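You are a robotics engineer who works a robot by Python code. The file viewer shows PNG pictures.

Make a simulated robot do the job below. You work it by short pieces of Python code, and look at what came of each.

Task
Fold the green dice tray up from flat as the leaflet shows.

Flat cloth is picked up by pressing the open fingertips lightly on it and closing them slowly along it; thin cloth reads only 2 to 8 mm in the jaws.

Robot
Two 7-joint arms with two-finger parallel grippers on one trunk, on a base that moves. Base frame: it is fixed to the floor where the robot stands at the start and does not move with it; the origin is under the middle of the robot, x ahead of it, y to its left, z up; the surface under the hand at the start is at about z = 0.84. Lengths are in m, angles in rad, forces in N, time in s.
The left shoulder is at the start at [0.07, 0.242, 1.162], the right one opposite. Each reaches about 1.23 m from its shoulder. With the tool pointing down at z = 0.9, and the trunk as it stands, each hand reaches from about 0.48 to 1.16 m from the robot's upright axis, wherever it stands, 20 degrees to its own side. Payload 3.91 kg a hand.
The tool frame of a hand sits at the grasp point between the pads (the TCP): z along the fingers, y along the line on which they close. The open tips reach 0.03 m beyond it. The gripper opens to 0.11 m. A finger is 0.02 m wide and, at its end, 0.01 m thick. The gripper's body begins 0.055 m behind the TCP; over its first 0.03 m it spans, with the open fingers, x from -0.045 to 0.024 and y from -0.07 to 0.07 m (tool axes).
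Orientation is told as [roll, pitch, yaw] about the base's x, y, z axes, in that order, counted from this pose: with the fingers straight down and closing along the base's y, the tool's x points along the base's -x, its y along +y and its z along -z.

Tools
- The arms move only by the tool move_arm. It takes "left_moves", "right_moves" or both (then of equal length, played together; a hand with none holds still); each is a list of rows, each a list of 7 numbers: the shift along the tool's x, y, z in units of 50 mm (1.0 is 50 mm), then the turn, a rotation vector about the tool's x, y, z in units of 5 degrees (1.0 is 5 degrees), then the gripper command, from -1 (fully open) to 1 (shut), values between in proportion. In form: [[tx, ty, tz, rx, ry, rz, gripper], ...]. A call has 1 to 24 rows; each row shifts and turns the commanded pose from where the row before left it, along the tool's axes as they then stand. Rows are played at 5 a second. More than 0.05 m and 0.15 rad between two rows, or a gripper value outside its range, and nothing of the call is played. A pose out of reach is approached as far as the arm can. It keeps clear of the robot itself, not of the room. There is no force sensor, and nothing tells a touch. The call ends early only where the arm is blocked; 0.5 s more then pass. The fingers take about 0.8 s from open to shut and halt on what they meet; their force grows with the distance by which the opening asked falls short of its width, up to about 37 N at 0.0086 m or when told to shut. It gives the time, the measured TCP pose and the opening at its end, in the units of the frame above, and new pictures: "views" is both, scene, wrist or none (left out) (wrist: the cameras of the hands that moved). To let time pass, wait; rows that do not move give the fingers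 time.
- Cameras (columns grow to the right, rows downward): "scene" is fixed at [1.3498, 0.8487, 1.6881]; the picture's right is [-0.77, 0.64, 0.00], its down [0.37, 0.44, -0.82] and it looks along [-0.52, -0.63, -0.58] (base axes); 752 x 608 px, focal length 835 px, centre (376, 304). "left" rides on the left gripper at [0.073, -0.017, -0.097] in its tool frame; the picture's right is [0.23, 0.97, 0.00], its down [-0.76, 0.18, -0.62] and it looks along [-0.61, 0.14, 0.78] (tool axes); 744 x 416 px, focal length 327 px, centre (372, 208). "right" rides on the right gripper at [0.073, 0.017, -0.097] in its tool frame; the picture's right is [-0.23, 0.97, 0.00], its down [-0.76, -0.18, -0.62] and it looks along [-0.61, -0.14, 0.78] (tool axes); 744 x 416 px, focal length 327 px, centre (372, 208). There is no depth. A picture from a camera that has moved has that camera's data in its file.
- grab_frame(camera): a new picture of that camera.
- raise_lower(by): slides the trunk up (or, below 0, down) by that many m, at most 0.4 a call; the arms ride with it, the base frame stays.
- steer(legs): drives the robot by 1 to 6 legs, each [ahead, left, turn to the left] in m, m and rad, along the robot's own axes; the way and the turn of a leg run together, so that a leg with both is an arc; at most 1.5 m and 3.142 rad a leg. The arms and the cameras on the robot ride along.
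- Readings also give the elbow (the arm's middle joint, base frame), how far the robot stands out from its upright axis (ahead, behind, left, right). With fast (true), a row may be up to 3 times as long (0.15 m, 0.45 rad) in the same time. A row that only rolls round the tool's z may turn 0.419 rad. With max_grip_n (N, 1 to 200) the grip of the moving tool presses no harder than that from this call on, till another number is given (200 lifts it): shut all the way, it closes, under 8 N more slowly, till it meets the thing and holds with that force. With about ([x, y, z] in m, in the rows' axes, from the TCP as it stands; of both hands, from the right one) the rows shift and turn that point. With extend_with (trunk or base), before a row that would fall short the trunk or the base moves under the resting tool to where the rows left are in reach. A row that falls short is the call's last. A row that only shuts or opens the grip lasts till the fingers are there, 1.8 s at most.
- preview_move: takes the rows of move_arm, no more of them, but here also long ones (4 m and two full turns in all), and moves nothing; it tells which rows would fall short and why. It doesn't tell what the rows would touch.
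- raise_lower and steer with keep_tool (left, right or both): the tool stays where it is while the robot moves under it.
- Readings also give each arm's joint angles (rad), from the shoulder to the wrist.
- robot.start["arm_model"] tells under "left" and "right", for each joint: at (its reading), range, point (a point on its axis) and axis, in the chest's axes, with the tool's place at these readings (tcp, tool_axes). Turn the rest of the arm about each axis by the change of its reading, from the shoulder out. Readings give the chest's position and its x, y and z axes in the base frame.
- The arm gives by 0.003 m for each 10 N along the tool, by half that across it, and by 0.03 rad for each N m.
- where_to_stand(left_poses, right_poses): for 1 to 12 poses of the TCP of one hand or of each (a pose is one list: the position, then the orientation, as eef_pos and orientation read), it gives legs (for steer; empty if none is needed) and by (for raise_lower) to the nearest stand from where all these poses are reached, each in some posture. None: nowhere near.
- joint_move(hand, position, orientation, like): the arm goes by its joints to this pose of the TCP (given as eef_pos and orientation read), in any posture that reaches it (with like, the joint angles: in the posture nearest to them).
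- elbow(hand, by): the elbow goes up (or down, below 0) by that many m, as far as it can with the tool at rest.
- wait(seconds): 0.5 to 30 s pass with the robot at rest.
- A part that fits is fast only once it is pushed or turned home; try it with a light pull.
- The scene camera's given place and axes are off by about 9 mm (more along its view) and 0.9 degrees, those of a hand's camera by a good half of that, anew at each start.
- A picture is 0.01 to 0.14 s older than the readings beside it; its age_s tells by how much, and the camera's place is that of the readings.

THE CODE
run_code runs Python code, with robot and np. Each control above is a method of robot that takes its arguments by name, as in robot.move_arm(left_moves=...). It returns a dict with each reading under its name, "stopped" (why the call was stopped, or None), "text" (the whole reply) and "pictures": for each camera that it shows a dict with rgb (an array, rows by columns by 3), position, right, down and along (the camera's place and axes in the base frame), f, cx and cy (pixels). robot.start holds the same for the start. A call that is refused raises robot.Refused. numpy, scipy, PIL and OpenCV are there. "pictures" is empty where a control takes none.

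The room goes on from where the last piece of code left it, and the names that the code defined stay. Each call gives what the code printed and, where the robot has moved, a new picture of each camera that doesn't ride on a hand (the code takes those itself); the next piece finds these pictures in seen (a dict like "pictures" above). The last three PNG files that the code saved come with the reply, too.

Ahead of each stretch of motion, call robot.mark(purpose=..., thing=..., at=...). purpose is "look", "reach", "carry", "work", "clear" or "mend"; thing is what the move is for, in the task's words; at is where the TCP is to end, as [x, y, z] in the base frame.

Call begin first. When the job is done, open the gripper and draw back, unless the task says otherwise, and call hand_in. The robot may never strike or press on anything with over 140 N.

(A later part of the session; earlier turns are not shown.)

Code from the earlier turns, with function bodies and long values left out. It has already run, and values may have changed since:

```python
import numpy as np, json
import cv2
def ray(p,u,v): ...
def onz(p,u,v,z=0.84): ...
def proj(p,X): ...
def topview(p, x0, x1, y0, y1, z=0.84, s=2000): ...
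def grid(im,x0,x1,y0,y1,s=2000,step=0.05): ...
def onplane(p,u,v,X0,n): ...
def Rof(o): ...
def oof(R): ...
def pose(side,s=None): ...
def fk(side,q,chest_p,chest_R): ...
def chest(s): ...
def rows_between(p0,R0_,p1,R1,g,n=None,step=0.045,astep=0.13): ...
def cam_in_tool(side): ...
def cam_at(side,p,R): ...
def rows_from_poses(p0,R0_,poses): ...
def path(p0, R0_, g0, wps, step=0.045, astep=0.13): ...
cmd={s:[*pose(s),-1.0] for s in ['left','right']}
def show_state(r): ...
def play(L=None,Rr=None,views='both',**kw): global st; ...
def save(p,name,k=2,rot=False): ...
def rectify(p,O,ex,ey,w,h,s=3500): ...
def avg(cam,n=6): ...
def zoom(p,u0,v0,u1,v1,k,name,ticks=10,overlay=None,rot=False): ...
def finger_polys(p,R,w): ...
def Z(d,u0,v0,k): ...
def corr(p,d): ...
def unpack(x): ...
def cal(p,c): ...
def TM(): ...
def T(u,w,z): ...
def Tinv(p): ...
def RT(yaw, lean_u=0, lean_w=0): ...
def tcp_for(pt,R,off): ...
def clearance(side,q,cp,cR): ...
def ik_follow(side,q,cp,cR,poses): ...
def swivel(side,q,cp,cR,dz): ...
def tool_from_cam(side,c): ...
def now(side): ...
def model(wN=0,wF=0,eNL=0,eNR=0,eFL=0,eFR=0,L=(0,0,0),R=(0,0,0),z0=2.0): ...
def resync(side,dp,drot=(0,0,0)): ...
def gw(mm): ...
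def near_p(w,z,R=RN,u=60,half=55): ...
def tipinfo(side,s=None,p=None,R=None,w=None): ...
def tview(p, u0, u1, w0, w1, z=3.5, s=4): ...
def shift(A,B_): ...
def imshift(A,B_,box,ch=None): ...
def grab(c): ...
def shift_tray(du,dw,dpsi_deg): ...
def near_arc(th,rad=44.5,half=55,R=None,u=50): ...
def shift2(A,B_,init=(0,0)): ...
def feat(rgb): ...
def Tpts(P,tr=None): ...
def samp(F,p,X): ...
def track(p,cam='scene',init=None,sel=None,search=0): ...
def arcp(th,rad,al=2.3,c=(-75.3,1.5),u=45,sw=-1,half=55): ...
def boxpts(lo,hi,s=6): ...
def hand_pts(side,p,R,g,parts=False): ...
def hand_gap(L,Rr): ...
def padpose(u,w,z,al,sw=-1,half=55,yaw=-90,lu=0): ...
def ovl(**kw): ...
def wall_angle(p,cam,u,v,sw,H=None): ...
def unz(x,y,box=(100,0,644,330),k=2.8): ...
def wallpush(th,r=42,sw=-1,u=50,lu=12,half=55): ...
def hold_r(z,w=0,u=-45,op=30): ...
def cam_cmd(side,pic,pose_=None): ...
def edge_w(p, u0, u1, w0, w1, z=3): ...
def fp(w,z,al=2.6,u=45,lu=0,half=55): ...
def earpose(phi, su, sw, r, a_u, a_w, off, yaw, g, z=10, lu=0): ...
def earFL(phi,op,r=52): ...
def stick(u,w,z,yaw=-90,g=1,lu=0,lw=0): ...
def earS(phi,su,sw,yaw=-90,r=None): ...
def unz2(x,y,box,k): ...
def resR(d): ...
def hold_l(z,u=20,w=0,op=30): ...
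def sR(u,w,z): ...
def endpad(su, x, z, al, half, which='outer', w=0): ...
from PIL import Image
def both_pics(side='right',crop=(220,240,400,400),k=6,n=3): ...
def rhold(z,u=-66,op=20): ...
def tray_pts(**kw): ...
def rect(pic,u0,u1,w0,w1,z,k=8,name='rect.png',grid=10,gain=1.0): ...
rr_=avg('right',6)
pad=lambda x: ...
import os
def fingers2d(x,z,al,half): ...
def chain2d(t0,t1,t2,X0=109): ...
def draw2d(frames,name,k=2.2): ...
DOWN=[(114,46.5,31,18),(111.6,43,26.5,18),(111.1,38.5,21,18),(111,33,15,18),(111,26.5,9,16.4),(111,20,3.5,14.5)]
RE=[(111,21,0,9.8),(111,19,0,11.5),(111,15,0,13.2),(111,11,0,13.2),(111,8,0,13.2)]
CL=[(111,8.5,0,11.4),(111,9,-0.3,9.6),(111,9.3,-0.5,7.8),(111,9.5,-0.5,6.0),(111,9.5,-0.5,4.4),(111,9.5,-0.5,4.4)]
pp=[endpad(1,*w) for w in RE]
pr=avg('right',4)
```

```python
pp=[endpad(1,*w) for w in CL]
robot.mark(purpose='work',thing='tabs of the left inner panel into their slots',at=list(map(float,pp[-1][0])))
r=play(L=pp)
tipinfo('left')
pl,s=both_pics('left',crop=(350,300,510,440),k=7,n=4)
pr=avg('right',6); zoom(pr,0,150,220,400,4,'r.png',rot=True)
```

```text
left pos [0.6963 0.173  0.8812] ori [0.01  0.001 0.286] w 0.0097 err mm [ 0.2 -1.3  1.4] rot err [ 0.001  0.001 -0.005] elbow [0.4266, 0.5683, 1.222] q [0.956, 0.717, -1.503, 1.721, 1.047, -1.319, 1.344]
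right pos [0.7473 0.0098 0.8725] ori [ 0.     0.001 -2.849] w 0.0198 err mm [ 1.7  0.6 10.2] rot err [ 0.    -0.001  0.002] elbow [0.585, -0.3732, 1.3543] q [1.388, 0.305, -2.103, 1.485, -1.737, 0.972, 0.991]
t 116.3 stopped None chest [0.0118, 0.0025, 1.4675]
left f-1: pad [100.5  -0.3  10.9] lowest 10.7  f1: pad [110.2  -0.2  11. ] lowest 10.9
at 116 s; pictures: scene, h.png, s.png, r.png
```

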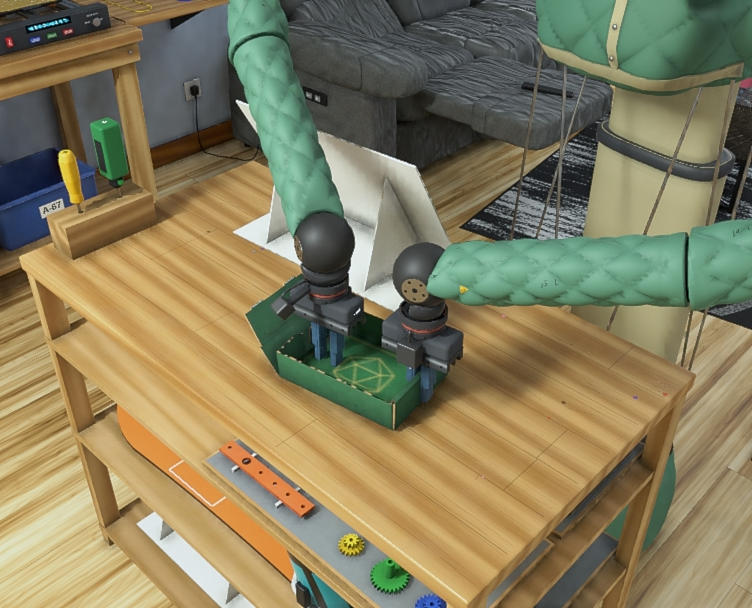

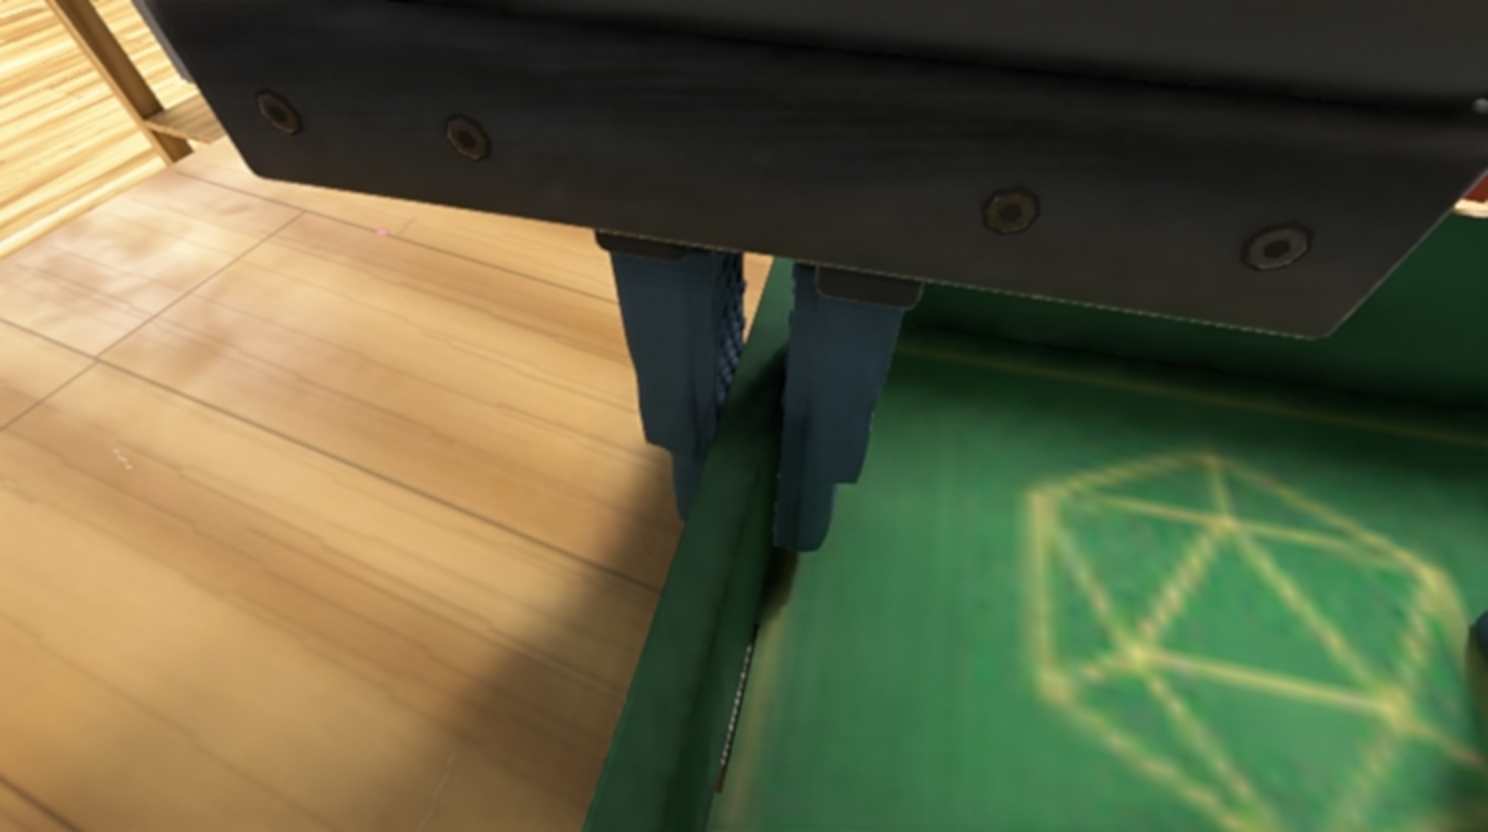

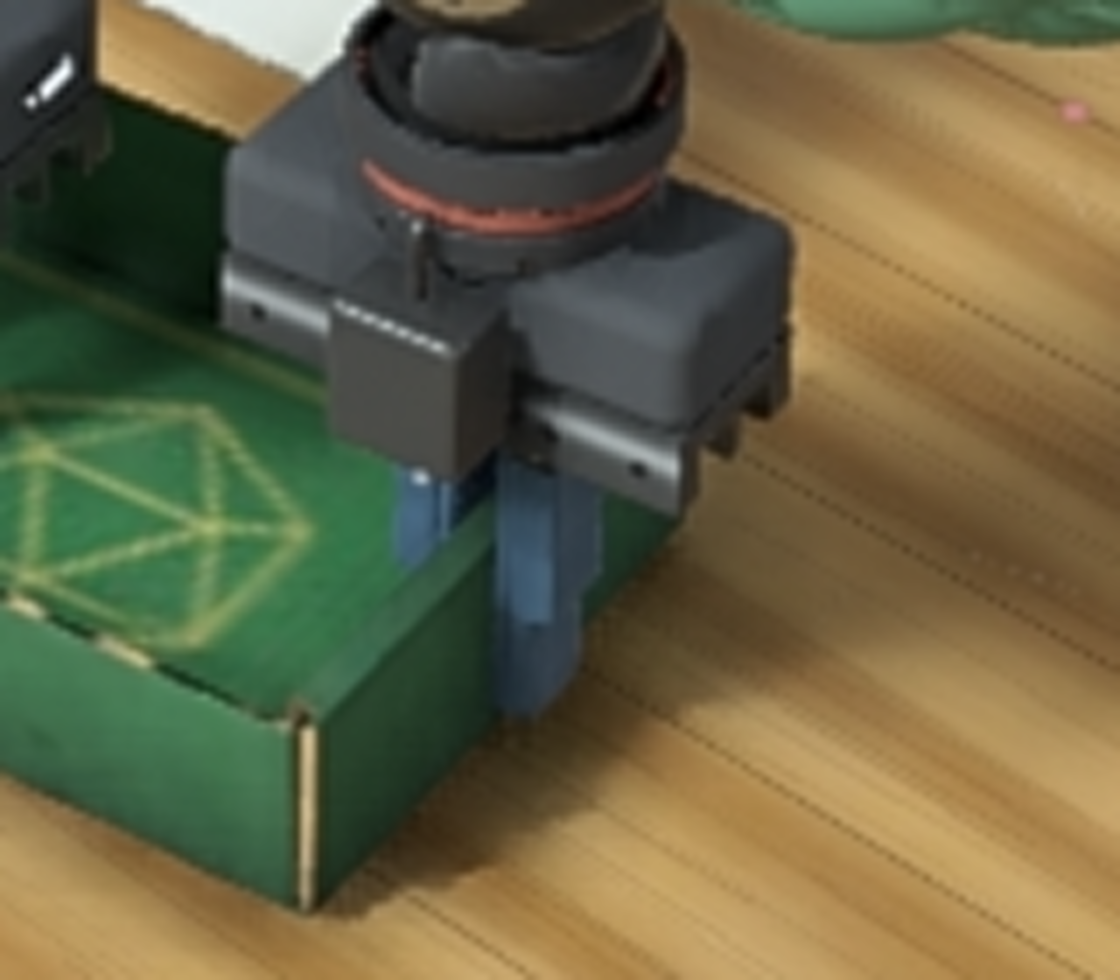

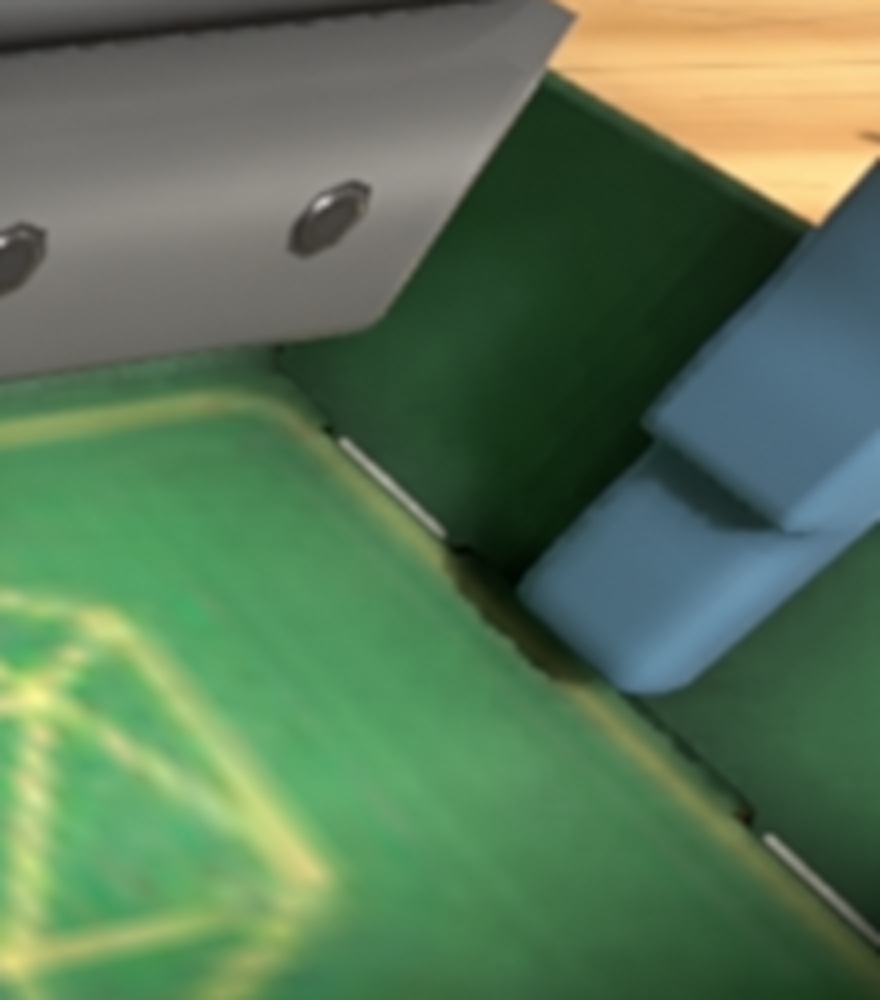

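```python
prA,plA,sA=pr,pl,s
def pinchpose(su,x,z,al,half,op): 
    p,R,g=endpad(su,x,z,al,half); return (p,R,gw(op))
pp=[pinchpose(1,111,9.5,-0.5,4.5,5.4),pinchpose(1,111,8.5,-0.5,4.5,5.4),pinchpose(1,111,6,-0.8,4.5,5.4),pinchpose(1,111,3.5,-1,4.5,5.4),pinchpose(1,111,1.5,-1,4.5,5.4)]
robot.mark(purpose='work',thing='tabs of the left inner panel into their slots',at=list(map(float,pp[-1][0])))
r=play(L=pp)
tipinfo('left')
pl,s=both_pics('left',crop=(350,300,510,440),k=7,n=4)
pr=avg('right',8)
def cmp(pics,box,k,name,rot=True,gain=1.3):
    u0,v0,u1,v1=box; ims=[]
    for p in pics:
        im=cv2.resize(np.clip(p['rgb'][v0:v1,u0:u1]*float(gain),0,255).astype(np.uint8),None,fx=k,fy=k,interpolation=cv2.INTER_CUBIC)
        ims.append(np.pad(im[::-1,::-1] if rot else im,((0,0),(0,6),(0,0))))
    Image.fromarray(np.concatenate(ims,1)).save(name)
cmp([prA,pr],(0,160,160,325),5,'r.png')
```

```text
left pos [0.6964 0.1725 0.881 ] ori [0.014 0.001 0.286] w 0.0087 err mm [ 0.2 -1.4  9.3] rot err [-0.004 -0.    -0.005] elbow [0.4272, 0.5669, 1.2216] q [0.956, 0.712, -1.503, 1.714, 1.045, -1.325, 1.34]
right pos [0.7472 0.0098 0.8725] ori [ 0.     0.005 -2.849] w 0.0198 err mm [ 1.6  0.6 10.2] rot err [ 0.001 -0.005  0.002] elbow [0.5857, -0.375, 1.3544] q [1.384, 0.304, -2.103, 1.48, -1.737, 0.97, 0.99]
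t 117.7 stopped None chest [0.0094, 0.0019, 1.4675]
left f-1: pad [100.6  -0.3  10.6] lowest 10.5  f1: pad [109.3  -0.3  10.8] lowest 10.8
at 118 s; pictures: scene, h.png, s.png, r.png
```

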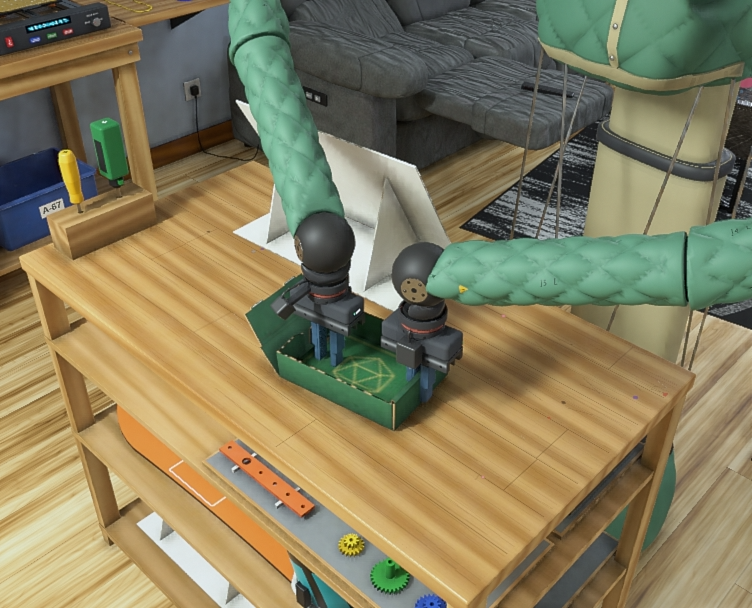

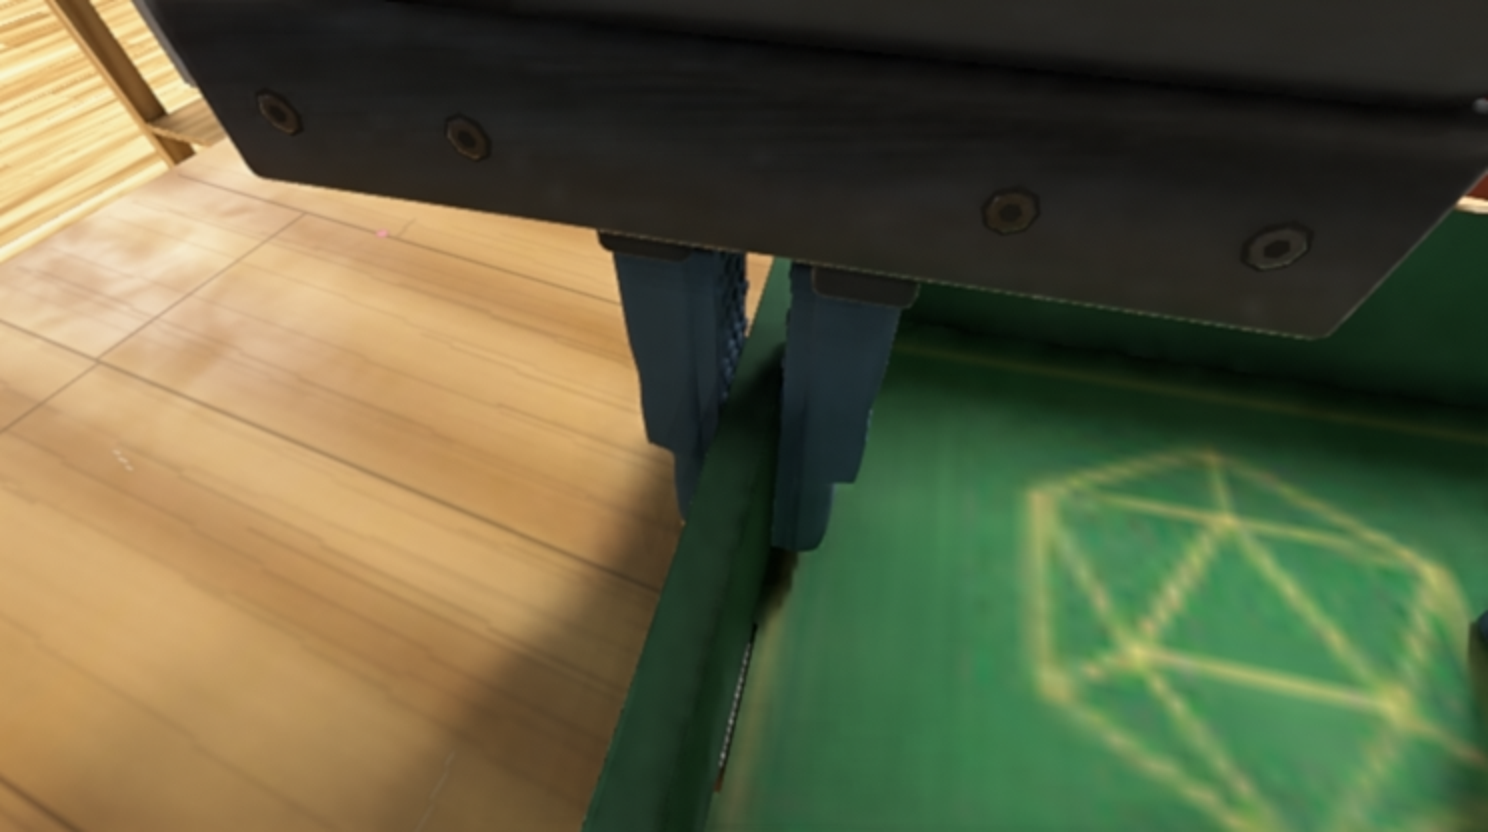

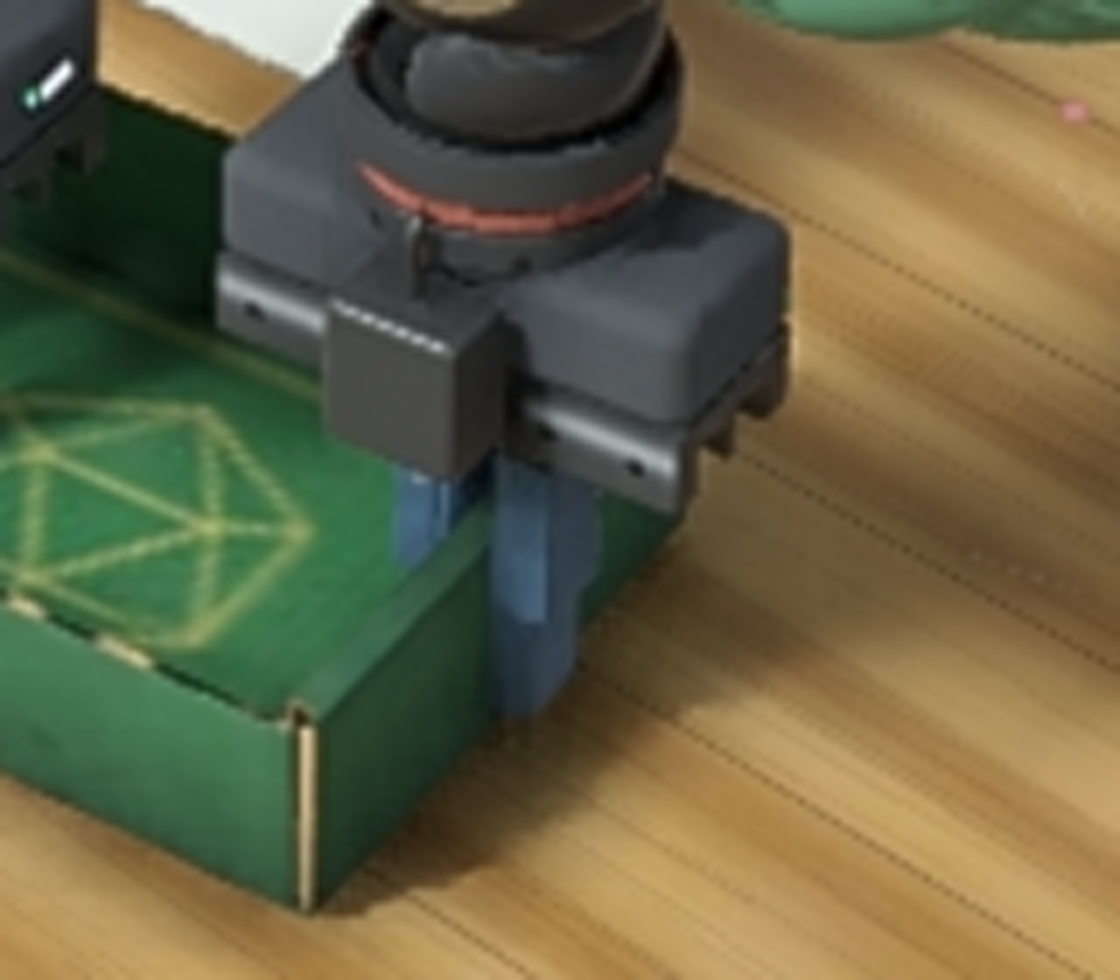

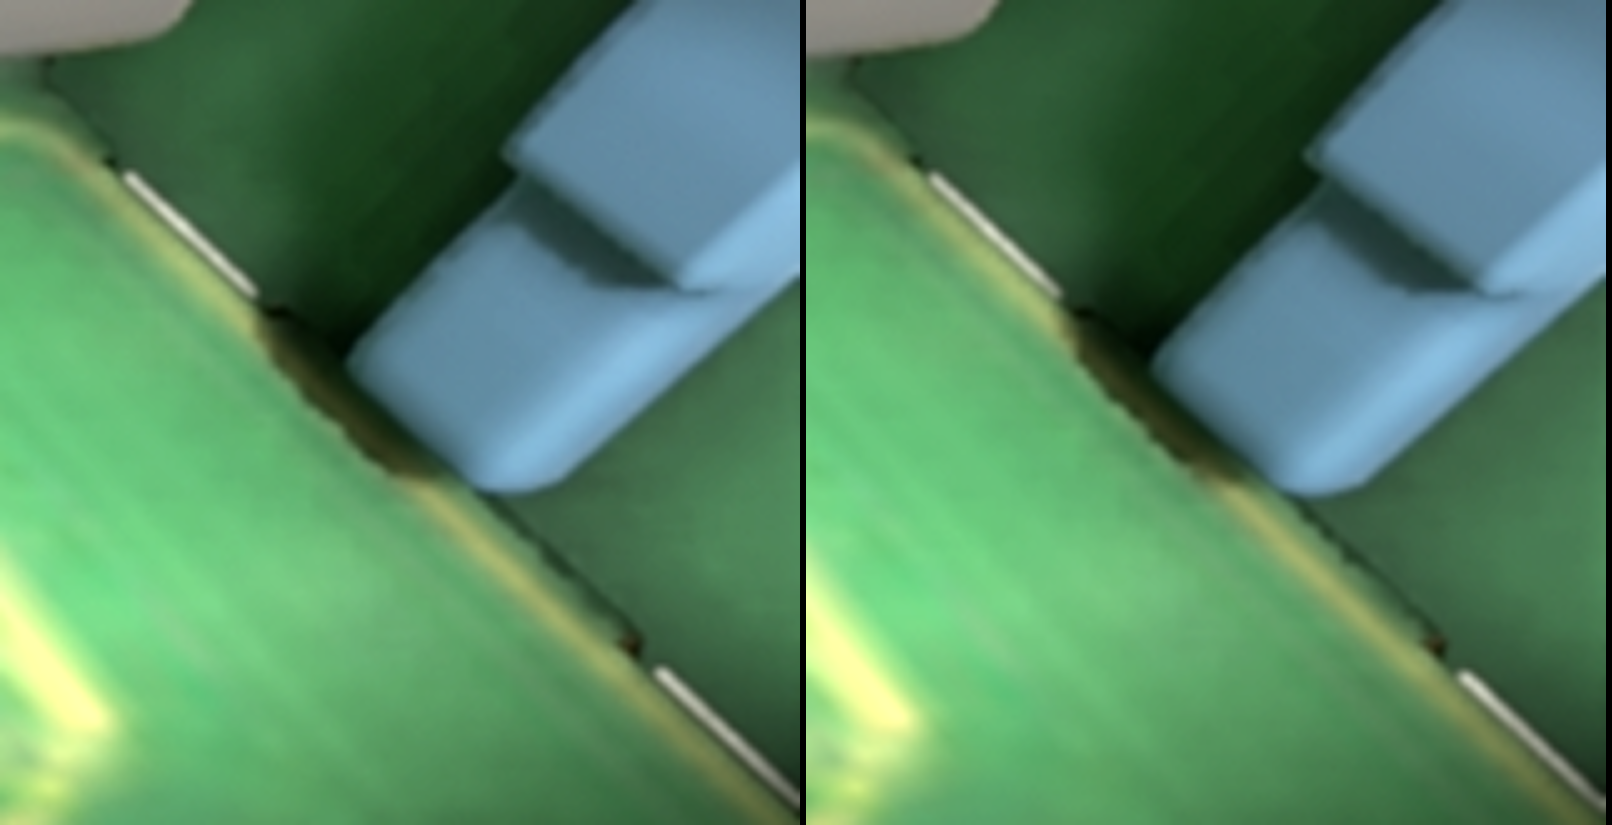

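```python
ims=[]
for p in (rr_,pr):
    q=dict(cal(rr_,'right')); q['rgb']=p['rgb']
    rect(q,88,114,-75,40,2.5,k=10,grid=5,gain=1.4,name='a.png'); ims.append(np.pad(np.array(Image.open('a.png')),((0,0),(0,10),(0,0))))
os.remove('a.png')
Image.fromarray(np.concatenate(ims,1)).save('ab.png')
print(Tinv(cal(rr_,'right')['position']))
for p in (rr_,pr):
    q=dict(cal(rr_,'right')); q['rgb']=p['rgb']
    raw=rect(q,88,114,-50,-30,2.5,k=10,name='a.png'); row=raw.astype(float).mean(0); us=114-np.arange(len(row))/10
    print([(round(float(u),1),*map(int,v)) for u,v in zip(us[::5],row[::5]) if 93<u<107])
os.remove('a.png')
```

```text
[-89.246   81.7474 135.924 ]
[(106.5, 49, 80, 54), (106.0, 55, 91, 62), (105.5, 62, 101, 70), (105.0, 67, 110, 76), (104.5, 71, 116, 81), (104.0, 75, 120, 84), (103.5, 78, 119, 84), (103.0, 76, 111, 78), (102.5, 70, 96, 66), (102.0, 61, 76, 50), (101.5, 54, 59, 36), (101.0, 53, 50, 27), (100.5, 58, 48, 25), (100.0, 73, 58, 30), (99.5, 97, 79, 46), (99.0, 123, 106, 66), (98.5, 140, 128, 83), (98.0, 145, 141, 90), (97.5, 142, 146, 91), (97.0, 138, 149, 92), (96.5, 138, 154, 95), (96.0, 141, 160, 99), (95.5, 144, 164, 102), (95.0, 144, 165, 104), (94.5, 140, 164, 102), (94.0, 134, 161, 100), (93.5, 126, 157, 98)]
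[(106.5, 37, 64, 41), (106.0, 37, 65, 42), (105.5, 38, 65, 43), (105.0, 38, 66, 43), (104.5, 39, 66, 44), (104.0, 39, 66, 44), (103.5, 40, 66, 44), (103.0, 40, 65, 43), (102.5, 40, 62, 42), (102.0, 44, 63, 45), (101.5, 63, 77, 60), (101.0, 94, 104, 89), (100.5, 127, 134, 119), (100.0, 144, 150, 135), (99.5, 139, 146, 127), (99.0, 119, 129, 105), (98.5, 102, 116, 86), (98.0, 99, 115, 78), (97.5, 104, 122, 80), (97.0, 111, 130, 83), (96.5, 116, 134, 85), (96.0, 118, 136, 86), (95.5, 117, 136, 86), (95.0, 114, 135, 85), (94.5, 108, 132, 83), (94.0, 102, 130, 82), (93.5, 96, 127, 81)]
at 118 s; pictures: ab.png
```

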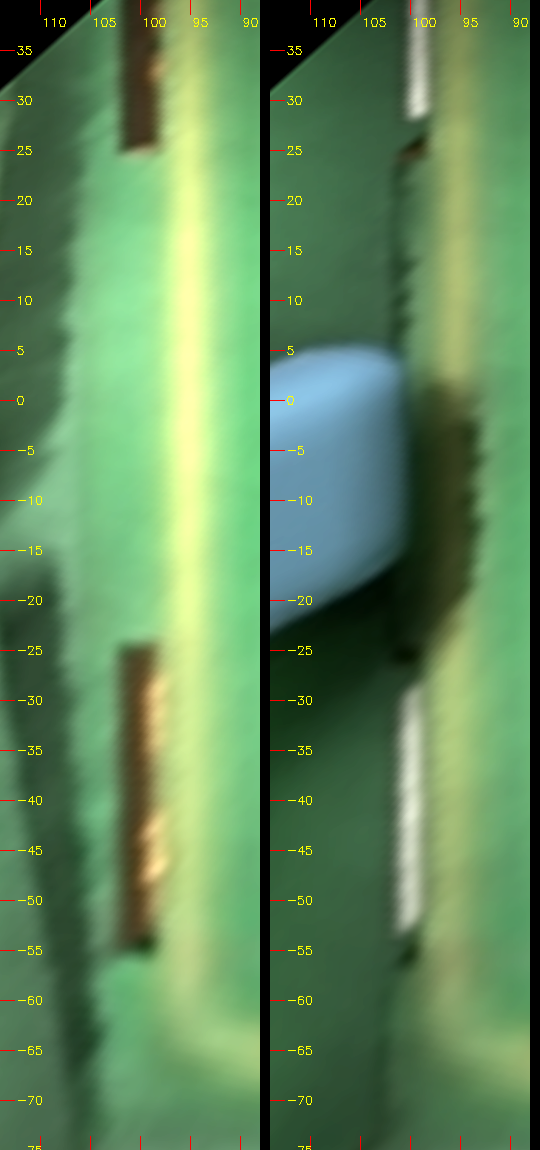

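```python
prB,plB,sB=pr,pl,s
pp=[pinchpose(1,111,1.5,-1,4.5,8.5)]*3
r=play(L=pp)
tipinfo('left')
pl,s=both_pics('left',crop=(350,300,510,440),k=7,n=4)
pr=avg('right',8)
ims=[]
for p in (rr_,prA,prB,pr):
    q=dict(cal(rr_,'right')); q['rgb']=p['rgb']
    rect(q,88,114,-75,40,2.5,k=10,grid=5,gain=1.4,name='a.png'); ims.append(np.pad(np.array(Image.open('a.png')),((0,0),(0,10),(0,0))))
os.remove('a.png')
Image.fromarray(np.concatenate(ims,1)).save('ab.png')
```

```text
left pos [0.6965 0.1725 0.881 ] ori [0.014 0.001 0.286] w 0.0087 err mm [ 0.3 -1.4  9.3] rot err [-0.004 -0.    -0.005] elbow [0.4272, 0.5669, 1.2216] q [0.956, 0.712, -1.503, 1.712, 1.047, -1.325, 1.34]
right pos [0.7473 0.0098 0.8725] ori [ 0.     0.003 -2.849] w 0.0198 err mm [ 1.7  0.6 10.2] rot err [ 0.001 -0.003  0.002] elbow [0.5835, -0.3728, 1.3544] q [1.384, 0.304, -2.103, 1.478, -1.733, 0.972, 0.986]
t 118.5 stopped None chest [0.0083, 0.0013, 1.4684]
left f-1: pad [100.6  -0.2  10.6] lowest 10.5  f1: pad [109.3  -0.2  10.8] lowest 10.8
at 119 s; pictures: scene, h.png, s.png, ab.png
```

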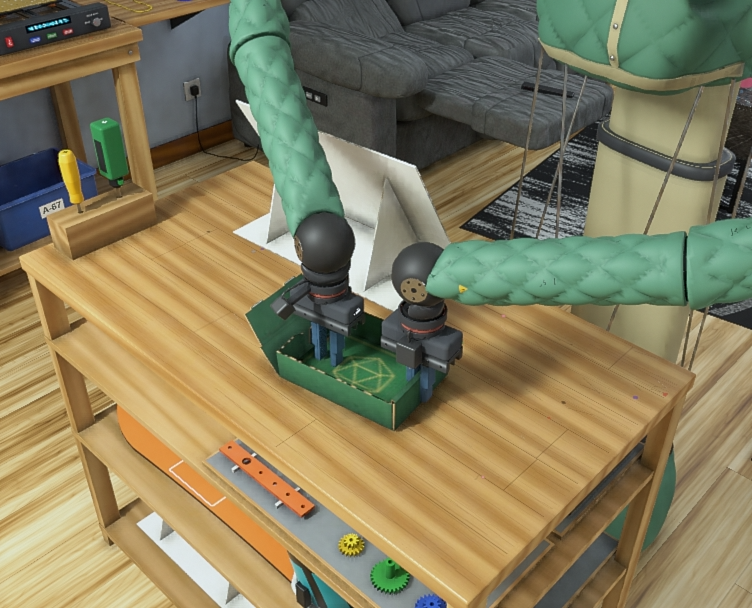

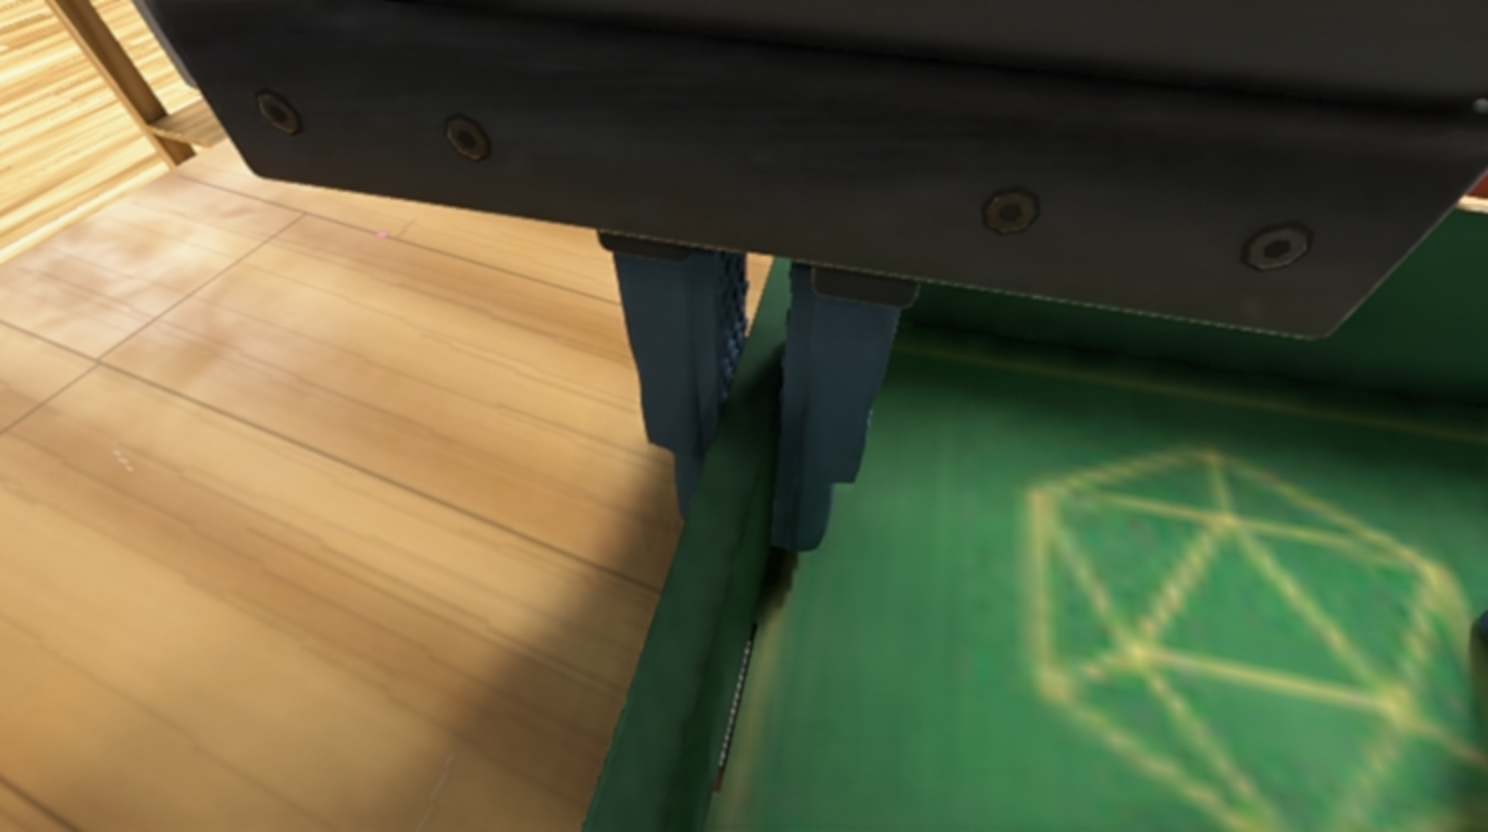

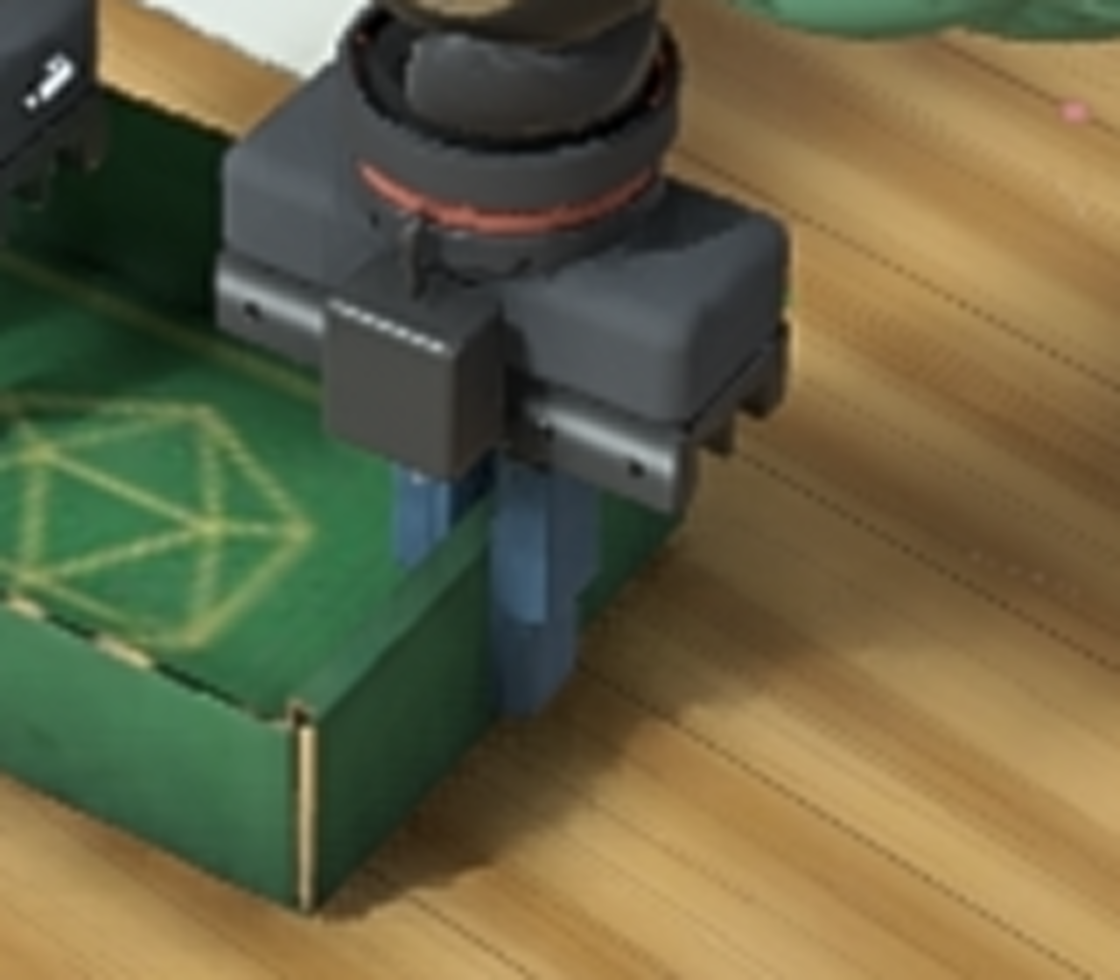

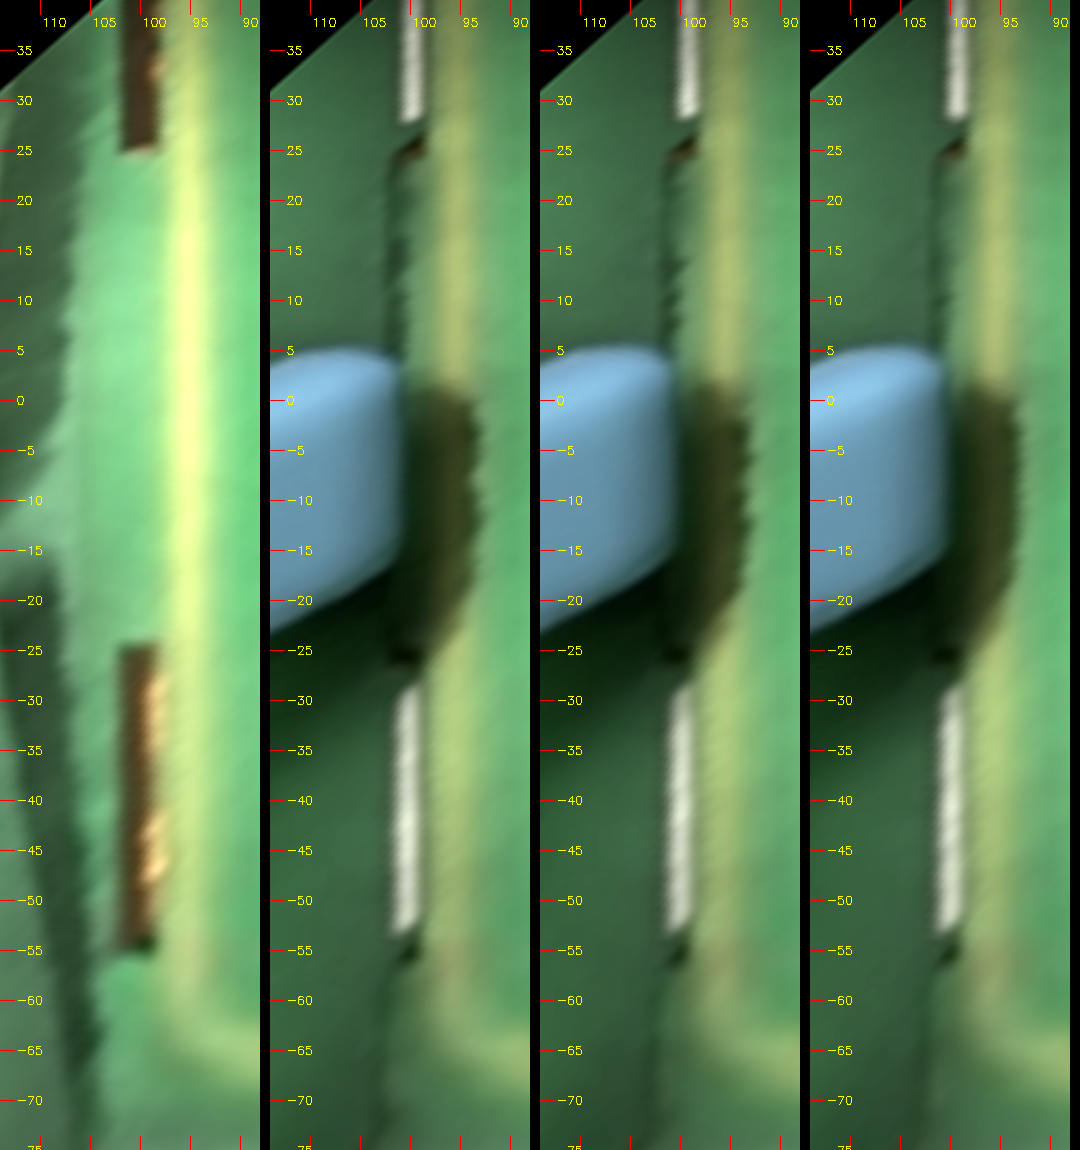

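```python
prC,plC,sC=pr,pl,s
pp=[pinchpose(1,111,4,-1,4.5,12),pinchpose(1,111,4.5,-1,4.5,12),pinchpose(1,110.7,5,-0.5,4.5,15.5),pinchpose(1,110.5,6,0,4.5,19)]
robot.mark(purpose='clear',thing='left end wall of the dice tray',at=list(map(float,pp[-1][0])))
r=play(L=pp)
tipinfo('left')
pl,s=both_pics('left',crop=(350,300,510,440),k=7,n=4)
pr=avg('right',8)
def slotcmp(ps,name='ab.png'):
    ims=[]
    for p in ps:
        q=dict(cal(rr_,'right')); q['rgb']=p['rgb']
        rect(q,88,114,-75,40,2.5,k=10,grid=5,gain=1.4,name='a.png'); ims.append(np.pad(np.array(Image.open('a.png')),((0,0),(0,10),(0,0))))
    os.remove('a.png')
    Image.fromarray(np.concatenate(ims,1)).save(name)
slotcmp([rr_,prC,pr])
```

```text
left pos [0.6962 0.173  0.8777] ori [0.003 0.    0.287] w 0.0191 err mm [-0.  -1.   1.4] rot err [ 0.003  0.001 -0.004] elbow [0.4226, 0.5669, 1.2178] q [0.951, 0.717, -1.499, 1.717, 1.044, -1.312, 1.34]
right pos [0.7473 0.0098 0.8725] ori [ 0.     0.003 -2.849] w 0.0198 err mm [ 1.7  0.6 10.2] rot err [ 0.001 -0.003  0.002] elbow [0.5798, -0.374, 1.3565] q [1.386, 0.305, -2.103, 1.485, -1.737, 0.972, 0.99]
t 119.7 stopped None chest [0.0119, 0.0013, 1.4677]
left f-1: pad [95.6 -0.3  7.4] lowest 7.3  f1: pad [114.7  -0.3   7.4] lowest 7.4
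at 120 s; pictures: scene, h.png, s.png, ab.png
```

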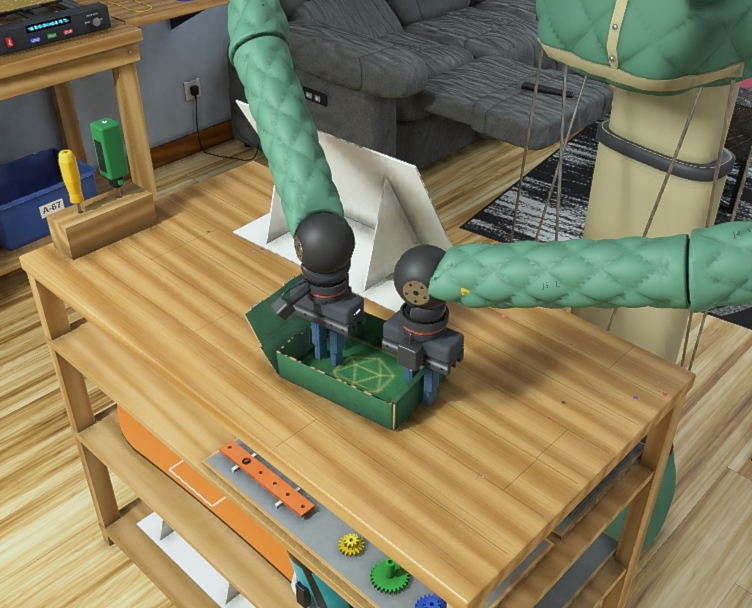

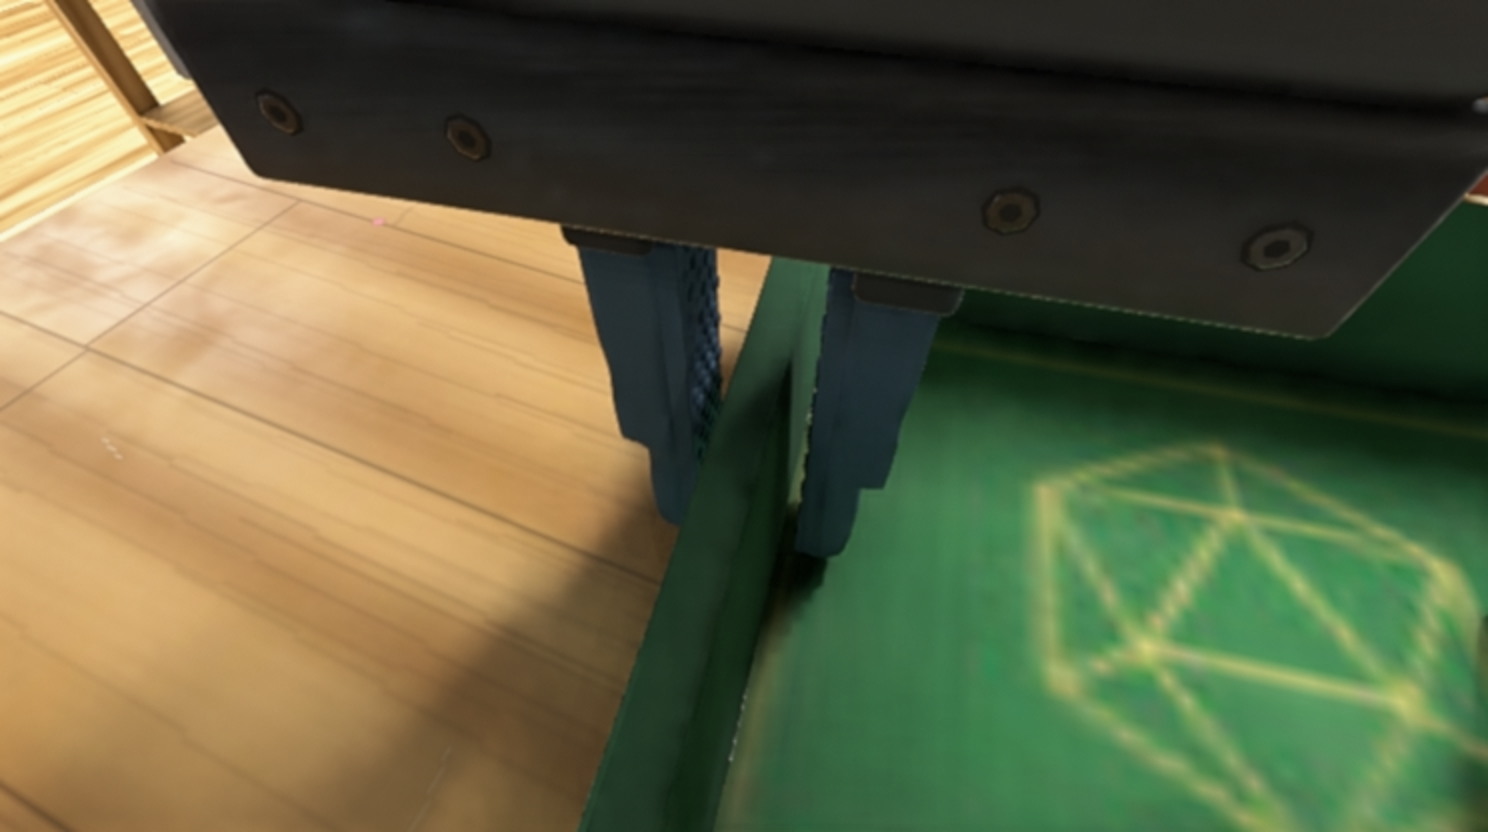

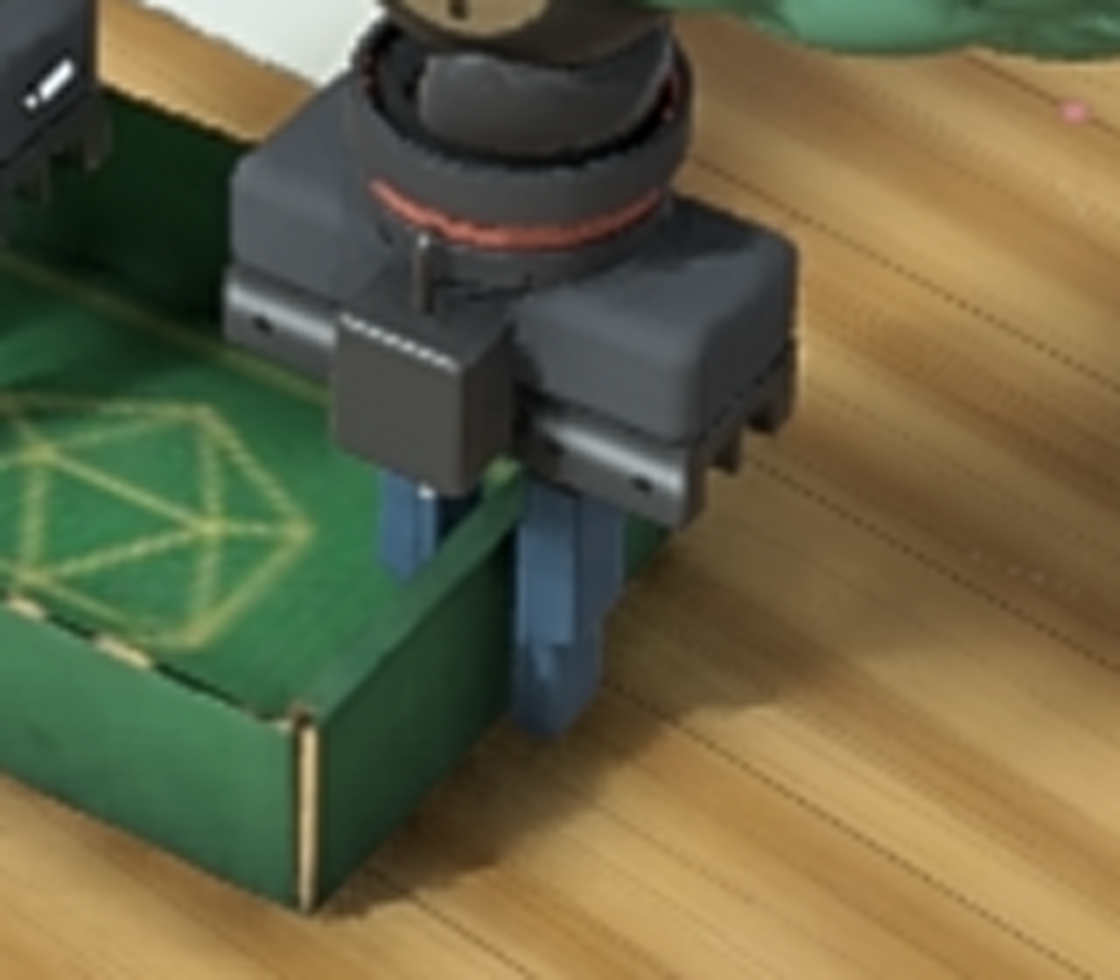

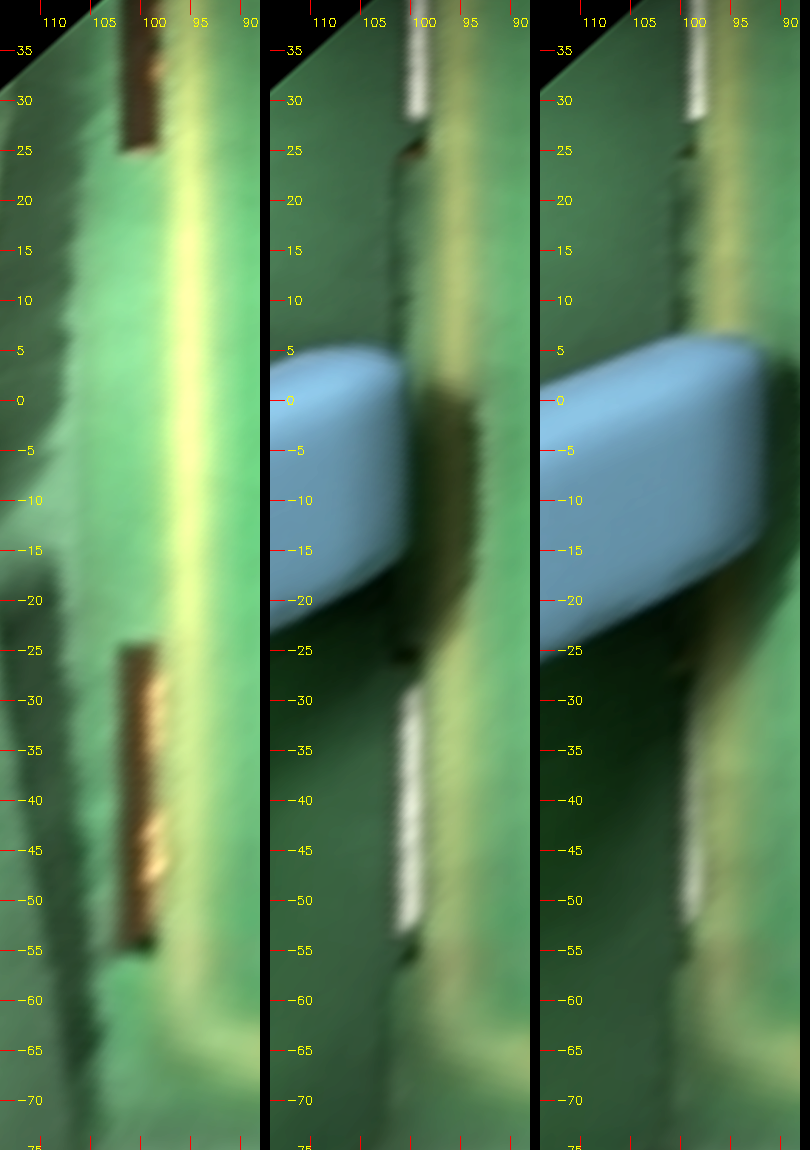

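```python
prD,plD,sD=pr,pl,s
def top(su,x,z,op): return stick(su*x,0,z,yaw=0 if su>0 else -180,g=gw(op))
pp=[top(1,106,26,19),top(1,106,48,19),top(1,105.8,64,19),top(1,105.5,65,0),top(1,105.5,63,0),top(1,105.5,59,0),top(1,105.5,54,0),top(1,105.5,50,0),top(1,105.5,47.5,0)]
print([round(hand_gap(p,tuple(cmd['right']))) for p in pp])
robot.mark(purpose='work',thing='top fold of the left end wall',at=list(map(float,pp[-1][0])))
r=play(L=pp)
tipinfo('left')
pl,s=both_pics('left',crop=(350,300,510,440),k=7,n=4)
pr=avg('right',8)
slotcmp([rr_,prC,prD,pr])
```

```text
[52, 52, 56, 56, 56, 54, 53, 52, 52]
left pos [0.6964 0.173  0.9251] ori [-0.002  0.     0.286] w 0.0001 err mm [ 0.  -0.5  7.3] rot err [-0.002 -0.001 -0.005] elbow [0.427, 0.5786, 1.2379] q [0.988, 0.74, -1.475, 1.777, 1.079, -1.365, 1.354]
right pos [0.7473 0.0098 0.8725] ori [ 0.     0.005 -2.849] w 0.0198 err mm [ 1.7  0.6 10.2] rot err [ 0.001 -0.005  0.002] elbow [0.5814, -0.3732, 1.3543] q [1.384, 0.304, -2.103, 1.478, -1.737, 0.969, 0.988]
t 121.8 stopped None chest [0.0095, 0.0012, 1.4673]
left f-1: pad [104.9  -0.1  54.8] lowest 54.8  f1: pad [105.   -0.1  54.8] lowest 54.8
at 122 s; pictures: scene, h.png, s.png, ab.png
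```

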